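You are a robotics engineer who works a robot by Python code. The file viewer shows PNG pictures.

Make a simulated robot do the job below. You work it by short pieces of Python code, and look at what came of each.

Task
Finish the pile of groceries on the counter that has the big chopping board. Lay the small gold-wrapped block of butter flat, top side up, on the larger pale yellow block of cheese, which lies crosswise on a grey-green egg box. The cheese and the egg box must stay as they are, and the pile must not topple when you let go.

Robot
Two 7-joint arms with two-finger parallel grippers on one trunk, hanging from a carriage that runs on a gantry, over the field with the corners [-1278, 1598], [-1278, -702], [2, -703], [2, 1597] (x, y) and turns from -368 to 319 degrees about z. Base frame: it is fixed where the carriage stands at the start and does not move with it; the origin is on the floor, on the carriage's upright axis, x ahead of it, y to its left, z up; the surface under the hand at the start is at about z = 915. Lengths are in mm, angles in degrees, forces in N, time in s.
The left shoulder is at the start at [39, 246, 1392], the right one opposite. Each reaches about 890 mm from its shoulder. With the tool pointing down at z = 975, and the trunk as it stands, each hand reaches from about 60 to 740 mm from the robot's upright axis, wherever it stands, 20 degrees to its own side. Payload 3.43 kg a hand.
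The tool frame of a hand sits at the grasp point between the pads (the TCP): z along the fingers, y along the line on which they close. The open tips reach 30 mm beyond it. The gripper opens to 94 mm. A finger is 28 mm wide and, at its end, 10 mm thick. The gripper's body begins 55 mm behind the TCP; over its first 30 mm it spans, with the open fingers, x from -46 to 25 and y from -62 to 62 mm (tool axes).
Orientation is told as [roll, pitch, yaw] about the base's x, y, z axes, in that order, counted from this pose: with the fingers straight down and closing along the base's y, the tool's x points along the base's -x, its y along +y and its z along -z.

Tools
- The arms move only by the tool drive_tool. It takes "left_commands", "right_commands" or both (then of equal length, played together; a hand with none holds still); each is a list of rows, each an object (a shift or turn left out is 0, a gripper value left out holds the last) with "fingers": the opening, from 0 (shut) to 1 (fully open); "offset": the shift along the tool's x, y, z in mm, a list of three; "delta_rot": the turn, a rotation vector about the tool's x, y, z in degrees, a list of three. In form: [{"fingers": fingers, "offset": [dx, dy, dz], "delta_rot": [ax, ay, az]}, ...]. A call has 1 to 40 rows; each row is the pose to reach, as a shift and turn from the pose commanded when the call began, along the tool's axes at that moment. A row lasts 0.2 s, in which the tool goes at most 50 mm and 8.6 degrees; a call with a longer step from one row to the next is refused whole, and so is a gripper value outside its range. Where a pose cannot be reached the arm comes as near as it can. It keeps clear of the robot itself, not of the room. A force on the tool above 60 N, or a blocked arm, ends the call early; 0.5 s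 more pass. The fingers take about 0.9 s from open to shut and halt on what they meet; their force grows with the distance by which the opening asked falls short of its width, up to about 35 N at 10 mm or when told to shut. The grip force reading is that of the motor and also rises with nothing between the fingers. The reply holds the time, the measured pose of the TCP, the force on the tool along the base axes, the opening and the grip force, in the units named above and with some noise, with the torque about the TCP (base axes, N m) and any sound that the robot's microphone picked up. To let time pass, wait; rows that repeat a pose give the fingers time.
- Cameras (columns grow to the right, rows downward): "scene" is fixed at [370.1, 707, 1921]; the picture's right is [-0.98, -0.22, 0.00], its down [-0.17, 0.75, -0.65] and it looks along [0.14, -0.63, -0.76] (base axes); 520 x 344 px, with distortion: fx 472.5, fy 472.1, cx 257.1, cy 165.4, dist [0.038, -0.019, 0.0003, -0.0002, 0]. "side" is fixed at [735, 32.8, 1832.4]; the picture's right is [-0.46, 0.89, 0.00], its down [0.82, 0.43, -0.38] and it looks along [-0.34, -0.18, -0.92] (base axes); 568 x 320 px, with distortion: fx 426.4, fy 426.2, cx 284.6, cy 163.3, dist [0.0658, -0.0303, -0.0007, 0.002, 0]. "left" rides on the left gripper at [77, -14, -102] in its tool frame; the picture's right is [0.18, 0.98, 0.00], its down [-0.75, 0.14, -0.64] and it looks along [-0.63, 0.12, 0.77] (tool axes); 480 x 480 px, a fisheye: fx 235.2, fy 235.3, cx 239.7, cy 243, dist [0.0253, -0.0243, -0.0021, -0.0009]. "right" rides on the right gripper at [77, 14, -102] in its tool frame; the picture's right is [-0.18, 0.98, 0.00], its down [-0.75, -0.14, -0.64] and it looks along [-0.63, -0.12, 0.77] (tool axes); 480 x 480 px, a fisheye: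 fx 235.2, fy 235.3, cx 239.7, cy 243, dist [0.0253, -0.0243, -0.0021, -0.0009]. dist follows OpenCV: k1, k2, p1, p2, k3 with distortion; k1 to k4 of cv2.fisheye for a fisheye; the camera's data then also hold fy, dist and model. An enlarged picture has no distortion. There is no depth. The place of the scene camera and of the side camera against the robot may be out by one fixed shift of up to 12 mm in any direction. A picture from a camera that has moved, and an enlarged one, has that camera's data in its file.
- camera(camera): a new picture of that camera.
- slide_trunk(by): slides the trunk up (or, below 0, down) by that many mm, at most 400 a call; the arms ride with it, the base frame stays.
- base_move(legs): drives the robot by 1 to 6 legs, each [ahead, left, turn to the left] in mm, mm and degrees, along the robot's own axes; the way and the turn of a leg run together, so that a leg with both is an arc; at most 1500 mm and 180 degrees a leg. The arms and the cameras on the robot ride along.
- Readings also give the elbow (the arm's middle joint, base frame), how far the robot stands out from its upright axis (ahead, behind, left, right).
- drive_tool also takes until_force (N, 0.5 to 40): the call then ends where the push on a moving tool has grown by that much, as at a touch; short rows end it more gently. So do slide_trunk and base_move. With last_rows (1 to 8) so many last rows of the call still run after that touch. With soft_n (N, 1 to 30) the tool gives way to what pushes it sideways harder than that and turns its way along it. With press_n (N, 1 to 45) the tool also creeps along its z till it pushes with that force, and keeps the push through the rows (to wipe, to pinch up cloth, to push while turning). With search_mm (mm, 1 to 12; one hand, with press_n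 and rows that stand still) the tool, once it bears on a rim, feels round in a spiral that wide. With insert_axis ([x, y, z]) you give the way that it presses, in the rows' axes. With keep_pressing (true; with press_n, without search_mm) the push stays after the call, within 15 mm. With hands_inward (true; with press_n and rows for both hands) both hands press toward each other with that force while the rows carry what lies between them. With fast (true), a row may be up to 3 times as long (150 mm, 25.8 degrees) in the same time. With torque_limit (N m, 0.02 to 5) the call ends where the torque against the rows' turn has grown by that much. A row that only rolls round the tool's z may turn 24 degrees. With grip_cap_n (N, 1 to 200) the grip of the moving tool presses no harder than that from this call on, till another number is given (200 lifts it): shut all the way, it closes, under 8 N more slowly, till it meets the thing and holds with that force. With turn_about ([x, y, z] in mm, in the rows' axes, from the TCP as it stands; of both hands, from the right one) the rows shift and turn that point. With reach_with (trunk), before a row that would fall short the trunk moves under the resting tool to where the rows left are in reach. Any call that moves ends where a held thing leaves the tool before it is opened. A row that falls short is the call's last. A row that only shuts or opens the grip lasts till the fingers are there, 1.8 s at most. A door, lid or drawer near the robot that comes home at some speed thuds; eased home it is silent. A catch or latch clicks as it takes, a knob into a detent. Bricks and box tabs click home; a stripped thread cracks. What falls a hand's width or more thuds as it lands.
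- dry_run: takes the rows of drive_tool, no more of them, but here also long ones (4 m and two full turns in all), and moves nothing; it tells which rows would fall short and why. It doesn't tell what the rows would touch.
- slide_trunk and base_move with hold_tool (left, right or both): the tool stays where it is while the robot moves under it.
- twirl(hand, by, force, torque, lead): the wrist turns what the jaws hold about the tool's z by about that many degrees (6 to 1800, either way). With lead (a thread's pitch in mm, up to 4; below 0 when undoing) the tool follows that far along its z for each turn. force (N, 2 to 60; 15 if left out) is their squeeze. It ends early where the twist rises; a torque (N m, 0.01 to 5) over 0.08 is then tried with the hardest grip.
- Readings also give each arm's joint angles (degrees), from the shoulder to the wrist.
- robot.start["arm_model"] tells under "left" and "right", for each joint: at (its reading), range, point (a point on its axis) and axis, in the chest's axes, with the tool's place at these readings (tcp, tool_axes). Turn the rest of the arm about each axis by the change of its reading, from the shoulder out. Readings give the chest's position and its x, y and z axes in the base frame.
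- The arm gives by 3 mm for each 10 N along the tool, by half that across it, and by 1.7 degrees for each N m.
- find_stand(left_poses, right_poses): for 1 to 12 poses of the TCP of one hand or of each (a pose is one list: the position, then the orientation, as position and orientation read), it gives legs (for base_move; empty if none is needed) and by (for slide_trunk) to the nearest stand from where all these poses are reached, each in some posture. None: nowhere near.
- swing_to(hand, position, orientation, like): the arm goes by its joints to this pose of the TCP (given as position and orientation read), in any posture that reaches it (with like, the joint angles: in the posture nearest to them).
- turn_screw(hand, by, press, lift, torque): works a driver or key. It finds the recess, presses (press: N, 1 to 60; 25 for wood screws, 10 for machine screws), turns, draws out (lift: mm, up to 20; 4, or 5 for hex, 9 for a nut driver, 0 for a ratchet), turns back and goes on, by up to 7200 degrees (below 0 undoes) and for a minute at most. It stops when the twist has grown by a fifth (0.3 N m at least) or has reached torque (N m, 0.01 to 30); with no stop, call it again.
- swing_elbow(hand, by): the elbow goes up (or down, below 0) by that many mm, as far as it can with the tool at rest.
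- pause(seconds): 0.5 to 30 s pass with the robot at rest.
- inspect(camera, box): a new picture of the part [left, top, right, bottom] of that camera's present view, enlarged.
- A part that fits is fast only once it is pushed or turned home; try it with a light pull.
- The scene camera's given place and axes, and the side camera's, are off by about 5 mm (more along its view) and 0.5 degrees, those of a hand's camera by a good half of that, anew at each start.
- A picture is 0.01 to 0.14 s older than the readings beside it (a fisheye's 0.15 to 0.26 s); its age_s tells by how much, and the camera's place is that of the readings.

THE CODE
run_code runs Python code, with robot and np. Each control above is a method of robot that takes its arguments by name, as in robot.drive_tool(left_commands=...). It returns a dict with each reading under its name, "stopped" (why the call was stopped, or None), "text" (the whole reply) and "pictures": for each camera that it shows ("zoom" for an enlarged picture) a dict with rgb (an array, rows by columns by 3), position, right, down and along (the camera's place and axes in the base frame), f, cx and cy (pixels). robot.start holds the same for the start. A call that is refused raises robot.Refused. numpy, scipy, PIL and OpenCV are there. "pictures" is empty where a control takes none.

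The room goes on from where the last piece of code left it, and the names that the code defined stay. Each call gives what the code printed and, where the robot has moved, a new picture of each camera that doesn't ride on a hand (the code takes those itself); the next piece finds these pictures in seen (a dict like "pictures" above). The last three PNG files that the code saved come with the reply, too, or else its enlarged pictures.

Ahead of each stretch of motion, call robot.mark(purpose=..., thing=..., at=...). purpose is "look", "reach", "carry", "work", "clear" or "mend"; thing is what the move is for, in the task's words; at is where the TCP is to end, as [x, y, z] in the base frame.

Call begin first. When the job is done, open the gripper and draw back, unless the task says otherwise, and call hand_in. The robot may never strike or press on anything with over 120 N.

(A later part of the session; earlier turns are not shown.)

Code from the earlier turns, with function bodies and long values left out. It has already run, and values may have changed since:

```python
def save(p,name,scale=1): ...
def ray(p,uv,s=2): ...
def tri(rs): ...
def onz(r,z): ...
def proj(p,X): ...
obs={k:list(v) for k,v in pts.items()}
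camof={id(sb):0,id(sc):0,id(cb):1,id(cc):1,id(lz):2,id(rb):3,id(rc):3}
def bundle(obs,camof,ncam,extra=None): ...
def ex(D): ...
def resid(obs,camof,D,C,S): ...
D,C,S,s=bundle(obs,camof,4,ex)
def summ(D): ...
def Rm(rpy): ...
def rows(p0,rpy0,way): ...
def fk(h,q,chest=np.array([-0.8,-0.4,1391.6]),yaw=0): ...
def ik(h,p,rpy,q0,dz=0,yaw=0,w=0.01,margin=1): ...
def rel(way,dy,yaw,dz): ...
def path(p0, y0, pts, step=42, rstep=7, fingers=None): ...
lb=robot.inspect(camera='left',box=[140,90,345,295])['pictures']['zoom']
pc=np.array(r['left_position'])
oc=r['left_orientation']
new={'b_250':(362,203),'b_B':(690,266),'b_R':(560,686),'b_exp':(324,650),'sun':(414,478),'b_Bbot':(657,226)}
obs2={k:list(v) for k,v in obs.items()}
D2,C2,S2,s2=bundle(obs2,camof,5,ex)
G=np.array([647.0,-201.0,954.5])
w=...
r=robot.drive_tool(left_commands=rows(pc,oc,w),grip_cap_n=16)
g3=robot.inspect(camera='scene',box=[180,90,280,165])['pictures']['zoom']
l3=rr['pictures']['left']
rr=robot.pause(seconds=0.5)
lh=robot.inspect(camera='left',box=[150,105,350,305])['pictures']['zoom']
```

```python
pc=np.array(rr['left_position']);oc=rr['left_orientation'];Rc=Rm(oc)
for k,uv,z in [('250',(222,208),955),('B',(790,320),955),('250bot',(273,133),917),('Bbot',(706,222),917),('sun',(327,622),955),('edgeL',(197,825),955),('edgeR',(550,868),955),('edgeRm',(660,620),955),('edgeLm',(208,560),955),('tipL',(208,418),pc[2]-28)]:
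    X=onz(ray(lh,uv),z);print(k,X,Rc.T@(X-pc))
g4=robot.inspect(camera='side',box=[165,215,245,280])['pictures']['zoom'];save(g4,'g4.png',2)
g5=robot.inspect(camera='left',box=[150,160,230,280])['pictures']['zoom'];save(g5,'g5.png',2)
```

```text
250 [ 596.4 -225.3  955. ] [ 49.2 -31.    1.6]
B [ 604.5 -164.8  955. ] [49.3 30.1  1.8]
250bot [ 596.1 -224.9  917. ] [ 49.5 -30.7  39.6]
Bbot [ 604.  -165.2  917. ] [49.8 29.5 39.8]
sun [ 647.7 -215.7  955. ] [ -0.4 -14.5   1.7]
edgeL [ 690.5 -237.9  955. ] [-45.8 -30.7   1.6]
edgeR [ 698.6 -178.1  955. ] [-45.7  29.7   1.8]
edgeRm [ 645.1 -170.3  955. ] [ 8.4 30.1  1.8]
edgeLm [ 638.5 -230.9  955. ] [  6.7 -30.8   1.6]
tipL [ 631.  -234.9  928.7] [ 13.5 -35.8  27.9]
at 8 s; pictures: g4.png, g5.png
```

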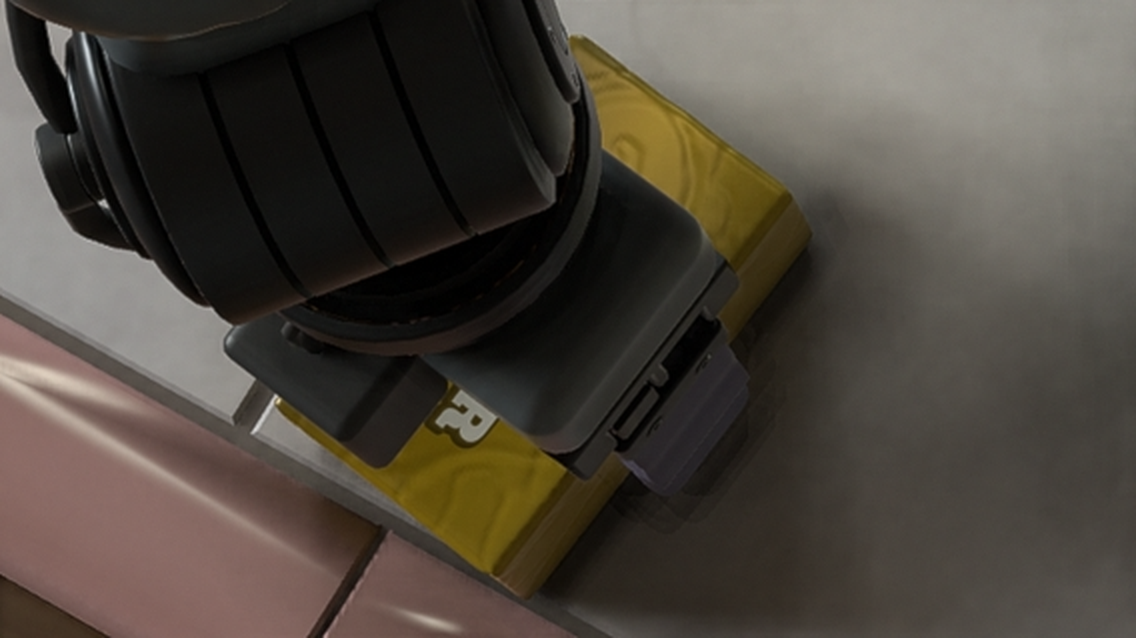

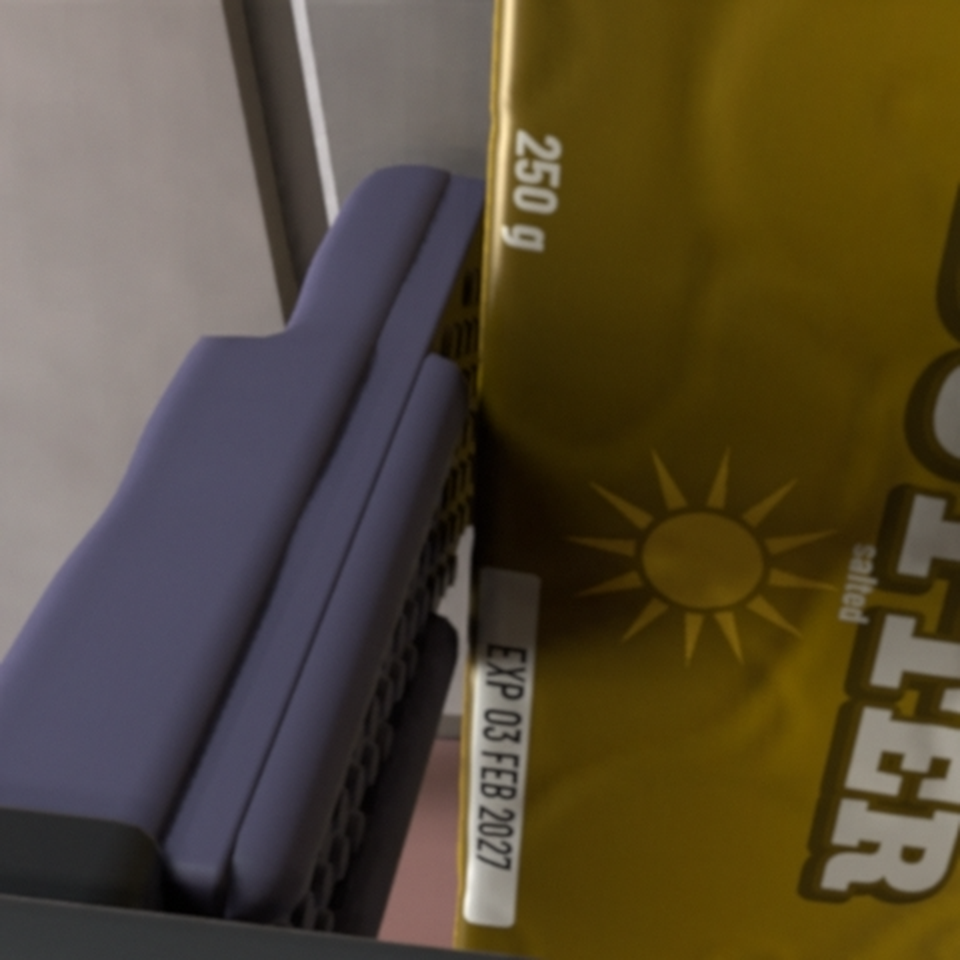

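```python
T=np.array([532.8,-23.2,1065.7])
robot.mark(purpose='carry',thing='gold-wrapped block of butter',at=T.tolist())
g=pc.copy()
w=[(g+[0,0,12],-7.8),(g+[0,0,45],-7.8),(g+[-2,3,85],-6),(g+[-10,14,120],-1),(g+[-28,42,143],6),(g+[-51,77,152],13.5),(g+[-74,112,153],21),(g+[-95,145,150],28.5),(g+[-110,168,143],34.5),(T+[0,0,26],37.2)]
w=[(a,[0,0,b]) for a,b in w]
rw=rows(pc,oc,w)
print(robot.dry_run(left_commands=rw)['text'])
r=robot.drive_tool(left_commands=rw);print(r['text'])
l4=robot.camera(camera='left')['pictures']['left'];save(l4,'l4.png',2)
h1=robot.inspect(camera='scene',box=[195,115,310,220])['pictures']['zoom'];save(h1,'h1.png',2)
h2=robot.inspect(camera='left',box=[130,70,370,310])['pictures']['zoom'];save(h2,'h2.png',2)
```

```text
every row is in reach
time: 10.7
left_position: [534.2, -22.8, 1085.7]
left_orientation: [-0.3, 0.2, 37.3]
left_contact_force: [0.1, 0.5, -2.4]
left_torque: [0.02, 0.0, 0.0]
left_opening: 66.5
left_grasp_force: 14.0
left_joint angles: [101.1, 48.8, -114.1, 85.5, -74.7, 8.7, 163.5]
left_elbow: [282.4, 94.5, 1422.6]
right_position: [449.2, -648.1, 1285.2]
right_orientation: [0.1, 0.0, 0.2]
right_contact_force: [-0.4, 0.7, 0.2]
right_torque: [0.0, 0.04, -0.03]
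right_opening: 93.8
right_grasp_force: 0.0
right_joint angles: [-33.0, 142.4, 41.8, 113.2, -66.6, 35.8, 154.2]
right_elbow: [212.2, -825.4, 1612.5]
left joints allow a turn about the tool's z of: [340.0, -10.0]
trunk travel left (down, up): [-625.0, 156.0]
robot x, y, heading: [-1.7, -389.4, 0.2]
stands out: [588.0, 94.0, 562.0, 518.0]
chest position: [-0.6, -387.3, 1388.2]
chest axes: [[1.0, 0.0029, -0.0003], [-0.0029, 1.0, -0.0001], [0.0003, 0.0001, 1.0]]
at 11 s; pictures: scene, side, l4.png, h1.png, h2.png
```

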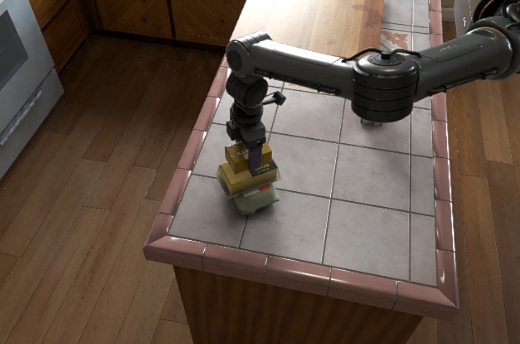

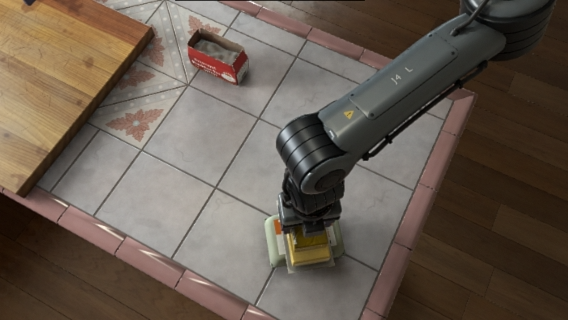

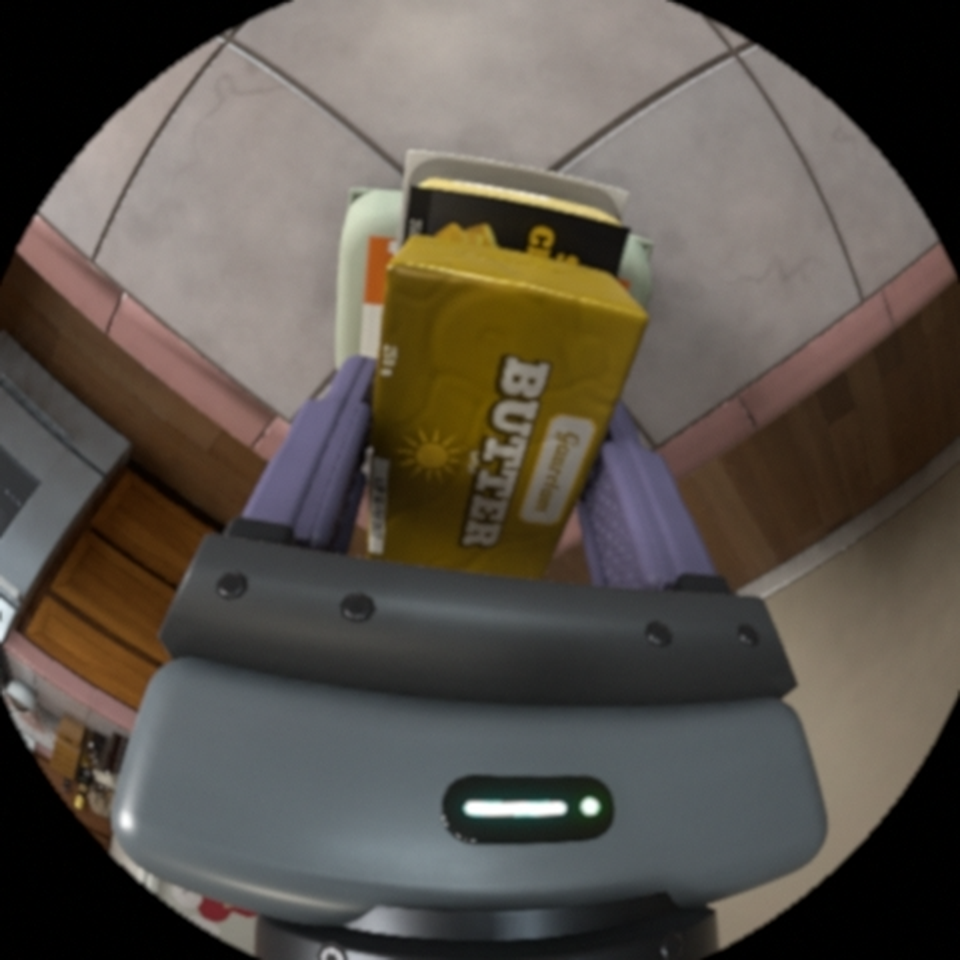

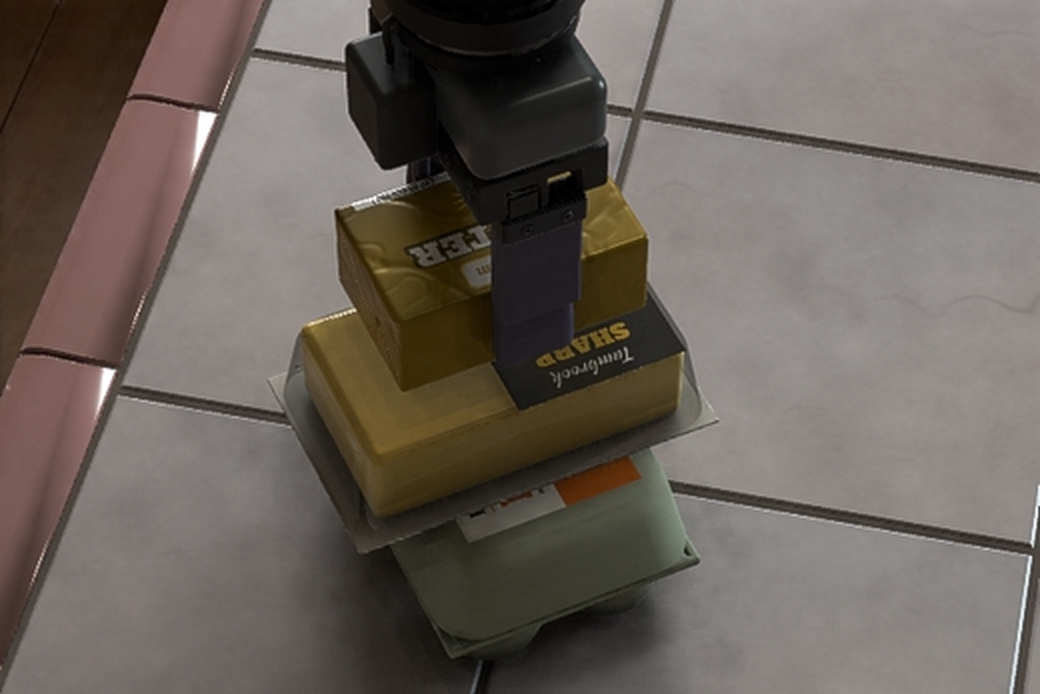

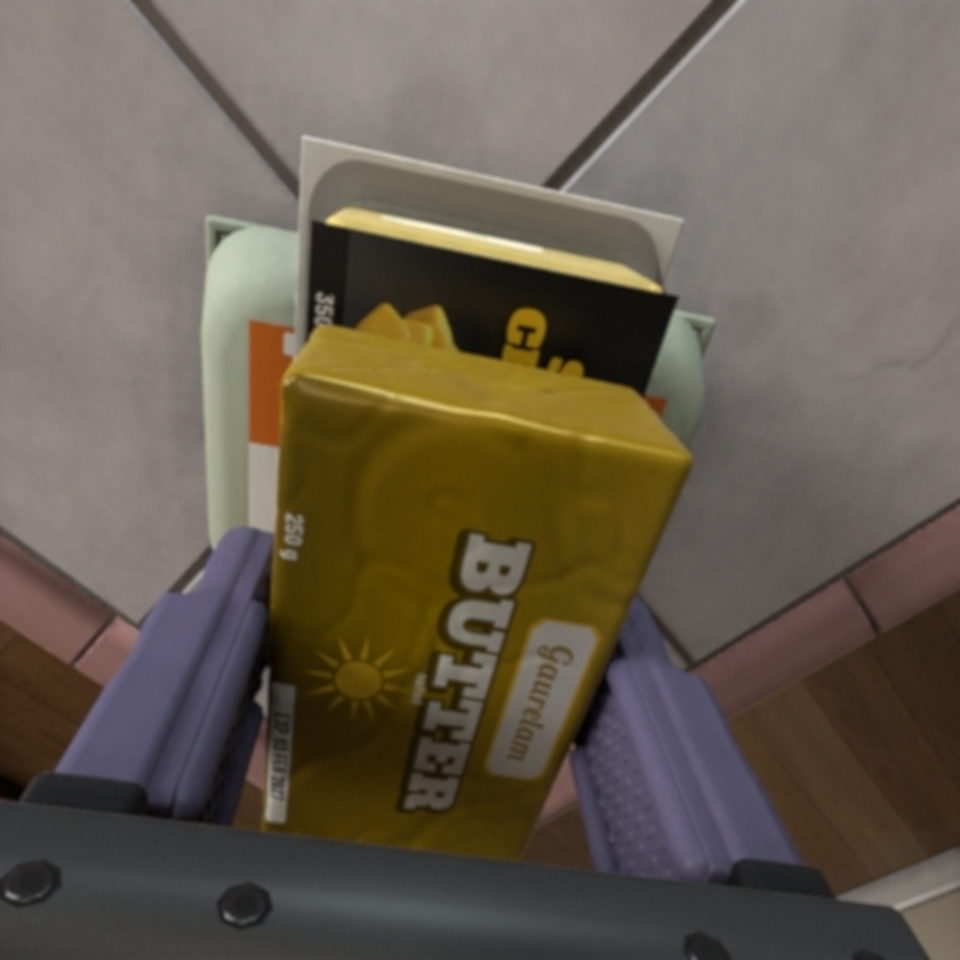

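```python
pc=np.array(r['left_position']);oc=r['left_orientation'];Rc=Rm(oc)
M={}
for k,uv,z in [('c_350',(312,221),1026),('c_T',(677,296),1026),('fl4',(303,136),986.3),('fl3',(685,219),986.3),('egg3',(206,216),948),('egg1',(715,318),948)]:
    X=onz(ray(h2,uv),z);M[k]=X;print(k,X,D2[k],Rc.T@(X-pc))
print(np.linalg.norm(M['c_350']-M['c_T']),np.linalg.norm(D2['c_350']-D2['c_T']),np.linalg.norm(M['fl4']-M['fl3']),np.linalg.norm(D2['fl4']-D2['fl3']))
print('shift',np.mean([M[k]-D2[k] for k in M],0))
```

```text
c_350 [ 504.4  -90.3 1026. ] [ 504.8  -91.5 1025.7] [ 64.4 -35.3  60.1]
c_T [ 457.9  -31.8 1026. ] [ 459.7  -31.7 1026.4] [65.9 39.4 59.7]
fl4 [ 499.9 -104.1  986.3] [ 500.2 -105.7  986.3] [ 76.2 -43.4  99.9]
fl3 [443.1 -32.6 986.3] [445.2 -33.  986.9] [78.1 48.  99.4]
egg3 [ 537.1 -115.4  948. ] [ 537.2 -117.6  948.5] [ 53.3 -74.7 138.3]
egg1 [441.    5.1 948. ] [443.9   5.9 948.3] [ 56.8  79.4 137.5]
74.65628675676749 74.89587864751776 91.34444899368363 91.23816097227979
shift [-1.3  0.8 -0.2]
at 11 s; pictures: none, as the robot has not moved
```

```python
robot.mark(purpose='carry',thing='gold-wrapped block of butter',at=[531,-22,1065.5])
zs=[5,10,14,16.5,18,19,20,21,22,23,24,25]
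rw=[{'offset':[2*min(1,z/14),2.5*min(1,z/14),z],'delta_rot':[0,0,-0.5*min(1,z/14)]} for z in zs]
r=robot.drive_tool(left_commands=rw,until_force=2.5);print(r['text'])
h3=robot.inspect(camera='scene',box=[195,125,300,220])['pictures']['zoom'];save(h3,'h3.png',2)
h4=robot.inspect(camera='left',box=[130,70,370,310])['pictures']['zoom'];save(h4,'h4.png',2)
```

```text
time: 13.8
left_position: [529.8, -21.0, 1066.3]
left_orientation: [-0.3, 0.1, 37.6]
left_contact_force: [-0.8, -0.6, -2.7]
left_torque: [0.0, 0.02, -0.01]
left_opening: 66.5
left_grasp_force: 13.8
left_joint angles: [99.2, 49.0, -115.2, 85.5, -72.0, 7.5, 163.8]
left_elbow: [281.7, 100.4, 1417.6]
right_position: [449.3, -648.0, 1285.1]
right_orientation: [0.1, 0.0, 0.2]
right_contact_force: [0.7, -0.7, -0.1]
right_torque: [0.01, 0.0, 0.01]
right_opening: 93.8
right_grasp_force: 0.0
right_joint angles: [-33.1, 142.4, 41.7, 113.2, -66.5, 35.7, 154.3]
right_elbow: [215.0, -822.0, 1613.3]
left joints allow a turn about the tool's z of: [340.0, -10.0]
trunk travel left (down, up): [-623.0, 158.0]
robot x, y, heading: [-1.7, -389.4, 0.2]
stands out: [585.0, 94.0, 563.0, 518.0]
chest position: [-0.2, -386.2, 1389.3]
chest axes: [[1.0, 0.0029, -0.0001], [-0.0029, 1.0, -0.0001], [0.0001, 0.0001, 1.0]]
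stopped in row 12 (left hand): the force on the tool changed by as much as was asked; the commanded pose now lies on the row's line, as far along as the tool got
at 14 s; pictures: scene, side, h3.png, h4.png
```

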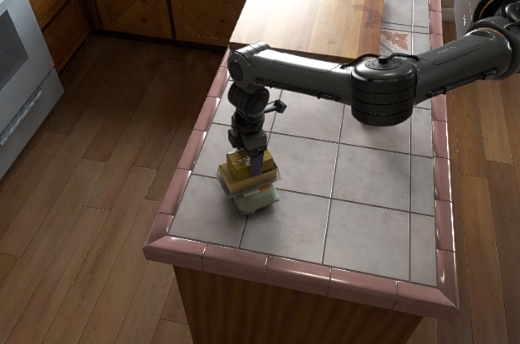

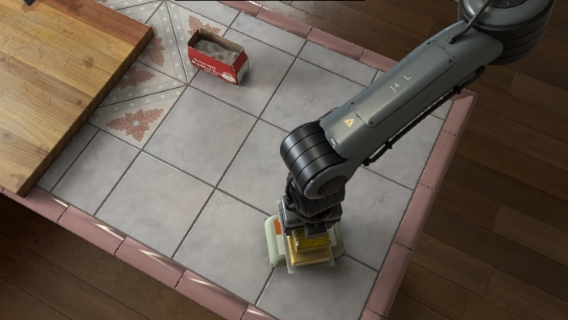

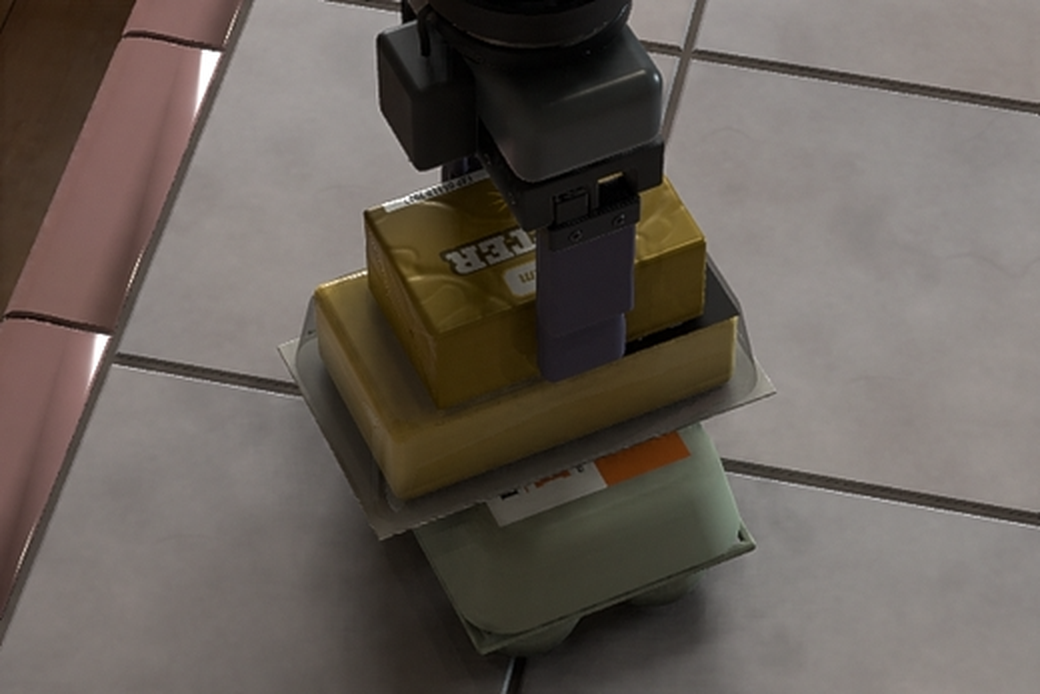

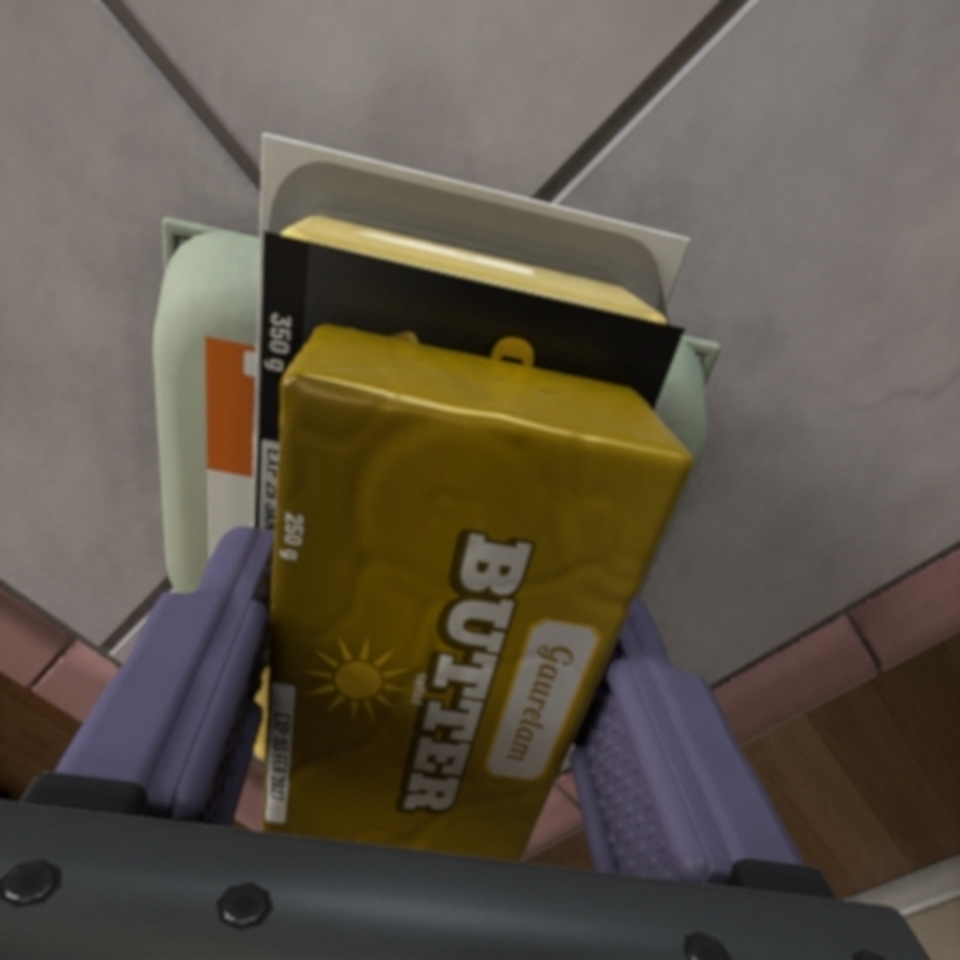

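```python
robot.mark(purpose='clear',thing='gold-wrapped block of butter',at=[530,-21,1190])
rw=[{'offset':[0,0,1.0]},{'offset':[0,0,1.0],'fingers':0.95}]
r=robot.drive_tool(left_commands=rw);print(r['text'])
if r['left_opening']>82 and not r['stopped']:
    rw=[{'offset':[0,0,-z],'fingers':1.0} for z in (12,40,78,110,125)]
    t=robot.dry_run(left_commands=rw)['text'];print(t)
    if 'every row' in t:
        r=robot.drive_tool(left_commands=rw);print(r['text'])
e1=robot.inspect(camera='scene',box=[195,140,310,220])['pictures']['zoom'];save(e1,'e1.png',2)
e2=robot.inspect(camera='side',box=[235,185,375,280])['pictures']['zoom'];save(e2,'e2.png',2)
e3=robot.inspect(camera='left',box=[150,50,330,230])['pictures']['zoom'];save(e3,'e3.png',2)
```

```text
time: 15.2
left_position: [530.7, -21.6, 1065.2]
left_orientation: [-0.3, 0.1, 37.6]
left_contact_force: [-0.2, -0.6, 0.5]
left_torque: [-0.01, 0.0, -0.04]
left_opening: 89.4
left_grasp_force: 0.1
left_joint angles: [98.9, 48.8, -115.2, 85.2, -71.9, 7.6, 163.8]
left_elbow: [283.4, 96.3, 1414.3]
right_position: [449.5, -648.0, 1285.2]
right_orientation: [0.1, 0.0, 0.2]
right_contact_force: [-0.3, -0.5, -0.2]
right_torque: [0.0, -0.01, 0.03]
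right_opening: 93.8
right_grasp_force: 0.1
right_joint angles: [-33.1, 142.4, 41.7, 113.2, -66.5, 35.7, 154.3]
right_elbow: [215.0, -822.0, 1613.3]
left joints allow a turn about the tool's z of: [340.0, -10.0]
trunk travel left (down, up): [-623.0, 158.0]
robot x, y, heading: [-1.7, -389.4, 0.2]
stands out: [586.0, 94.0, 562.0, 518.0]
chest position: [-0.1, -386.2, 1389.4]
chest axes: [[1.0, 0.0029, 0.0], [-0.0029, 1.0, 0.0], [0.0, 0.0, 1.0]]
every row is in reach
time: 16.8
left_position: [531.2, -21.4, 1188.7]
left_orientation: [-0.3, 0.1, 37.6]
left_contact_force: [-0.4, 0.1, 0.9]
left_torque: [0.0, -0.01, -0.02]
left_opening: 93.9
left_grasp_force: 0.1
left_joint angles: [119.2, 46.9, -124.4, 88.8, -78.0, 19.9, 165.7]
left_elbow: [263.1, 91.3, 1497.8]
right_position: [449.4, -648.0, 1285.3]
right_orientation: [0.1, 0.0, 0.2]
right_contact_force: [-0.1, 0.7, 1.3]
right_torque: [-0.03, 0.02, -0.04]
right_opening: 93.8
right_grasp_force: 0.1
right_joint angles: [-33.0, 142.4, 41.8, 113.2, -66.6, 35.8, 154.3]
right_elbow: [213.3, -821.5, 1611.2]
left joints allow a turn about the tool's z of: [340.0, 0.0]
trunk travel left (down, up): [-623.0, 158.0]
robot x, y, heading: [-1.7, -389.4, 0.2]
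stands out: [586.0, 94.0, 559.0, 518.0]
chest position: [-1.9, -388.0, 1388.8]
chest axes: [[1.0, 0.0029, 0.0], [-0.0029, 1.0, 0.0], [0.0, 0.0, 1.0]]
at 17 s; pictures: scene, side, e1.png, e2.png, e3.png
```

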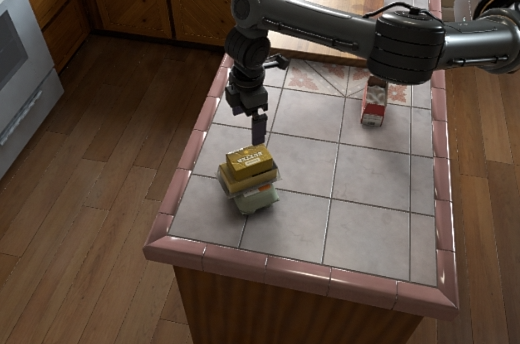

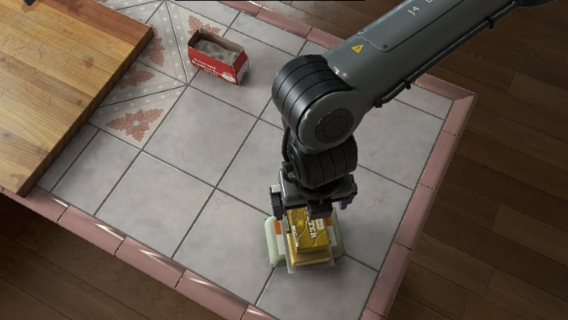

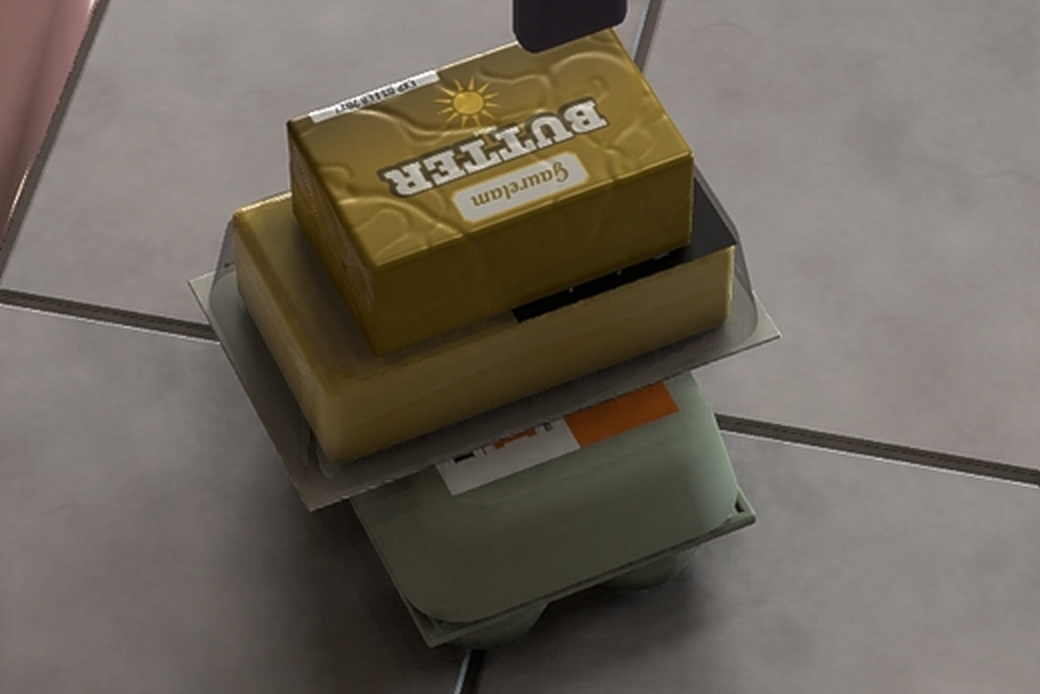

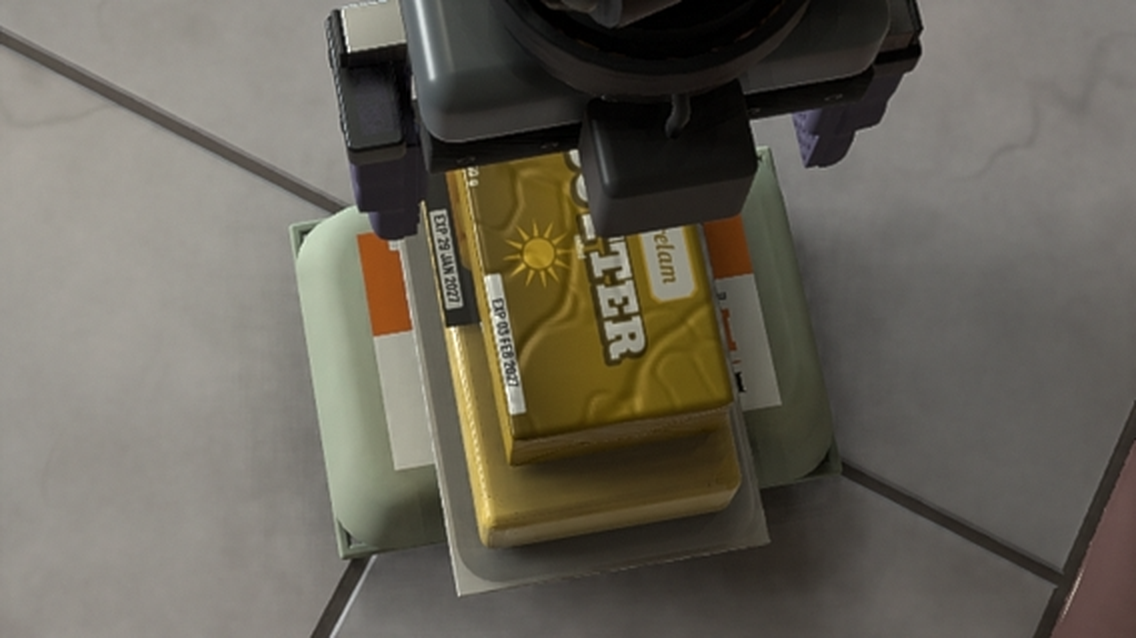

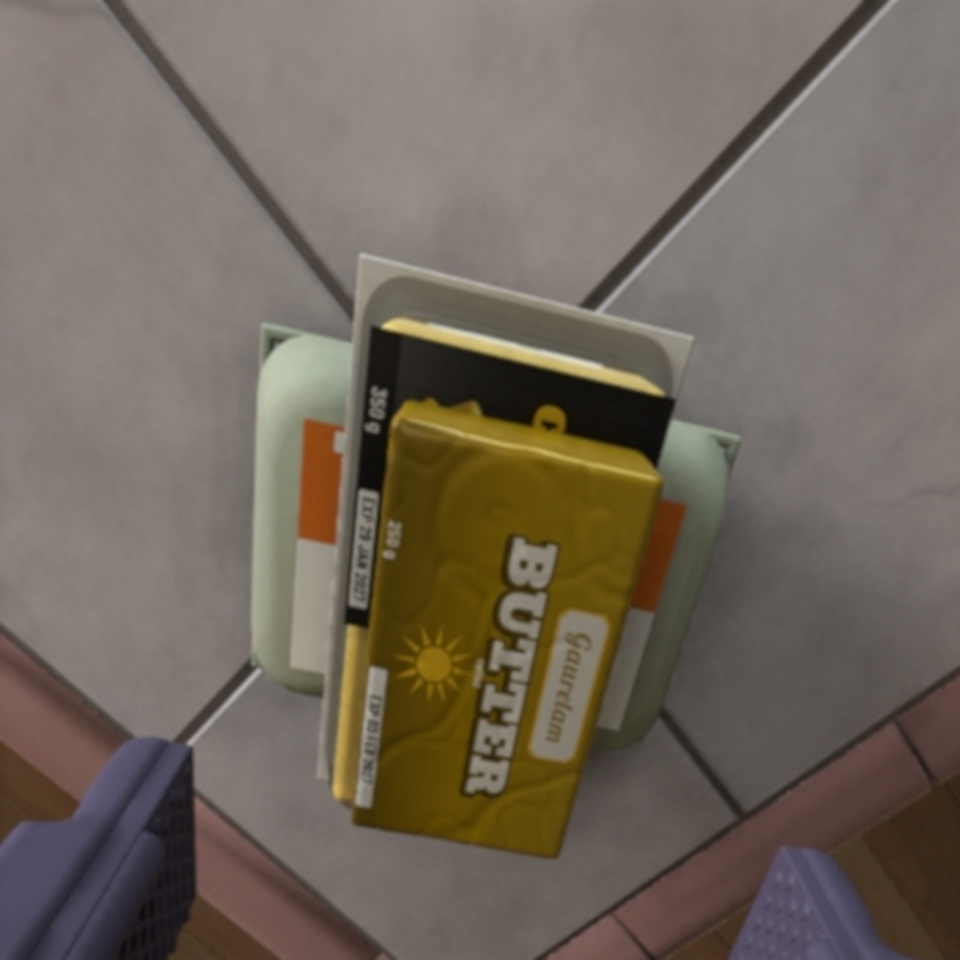

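Request:
hand_in()

```text
Handed in.
```

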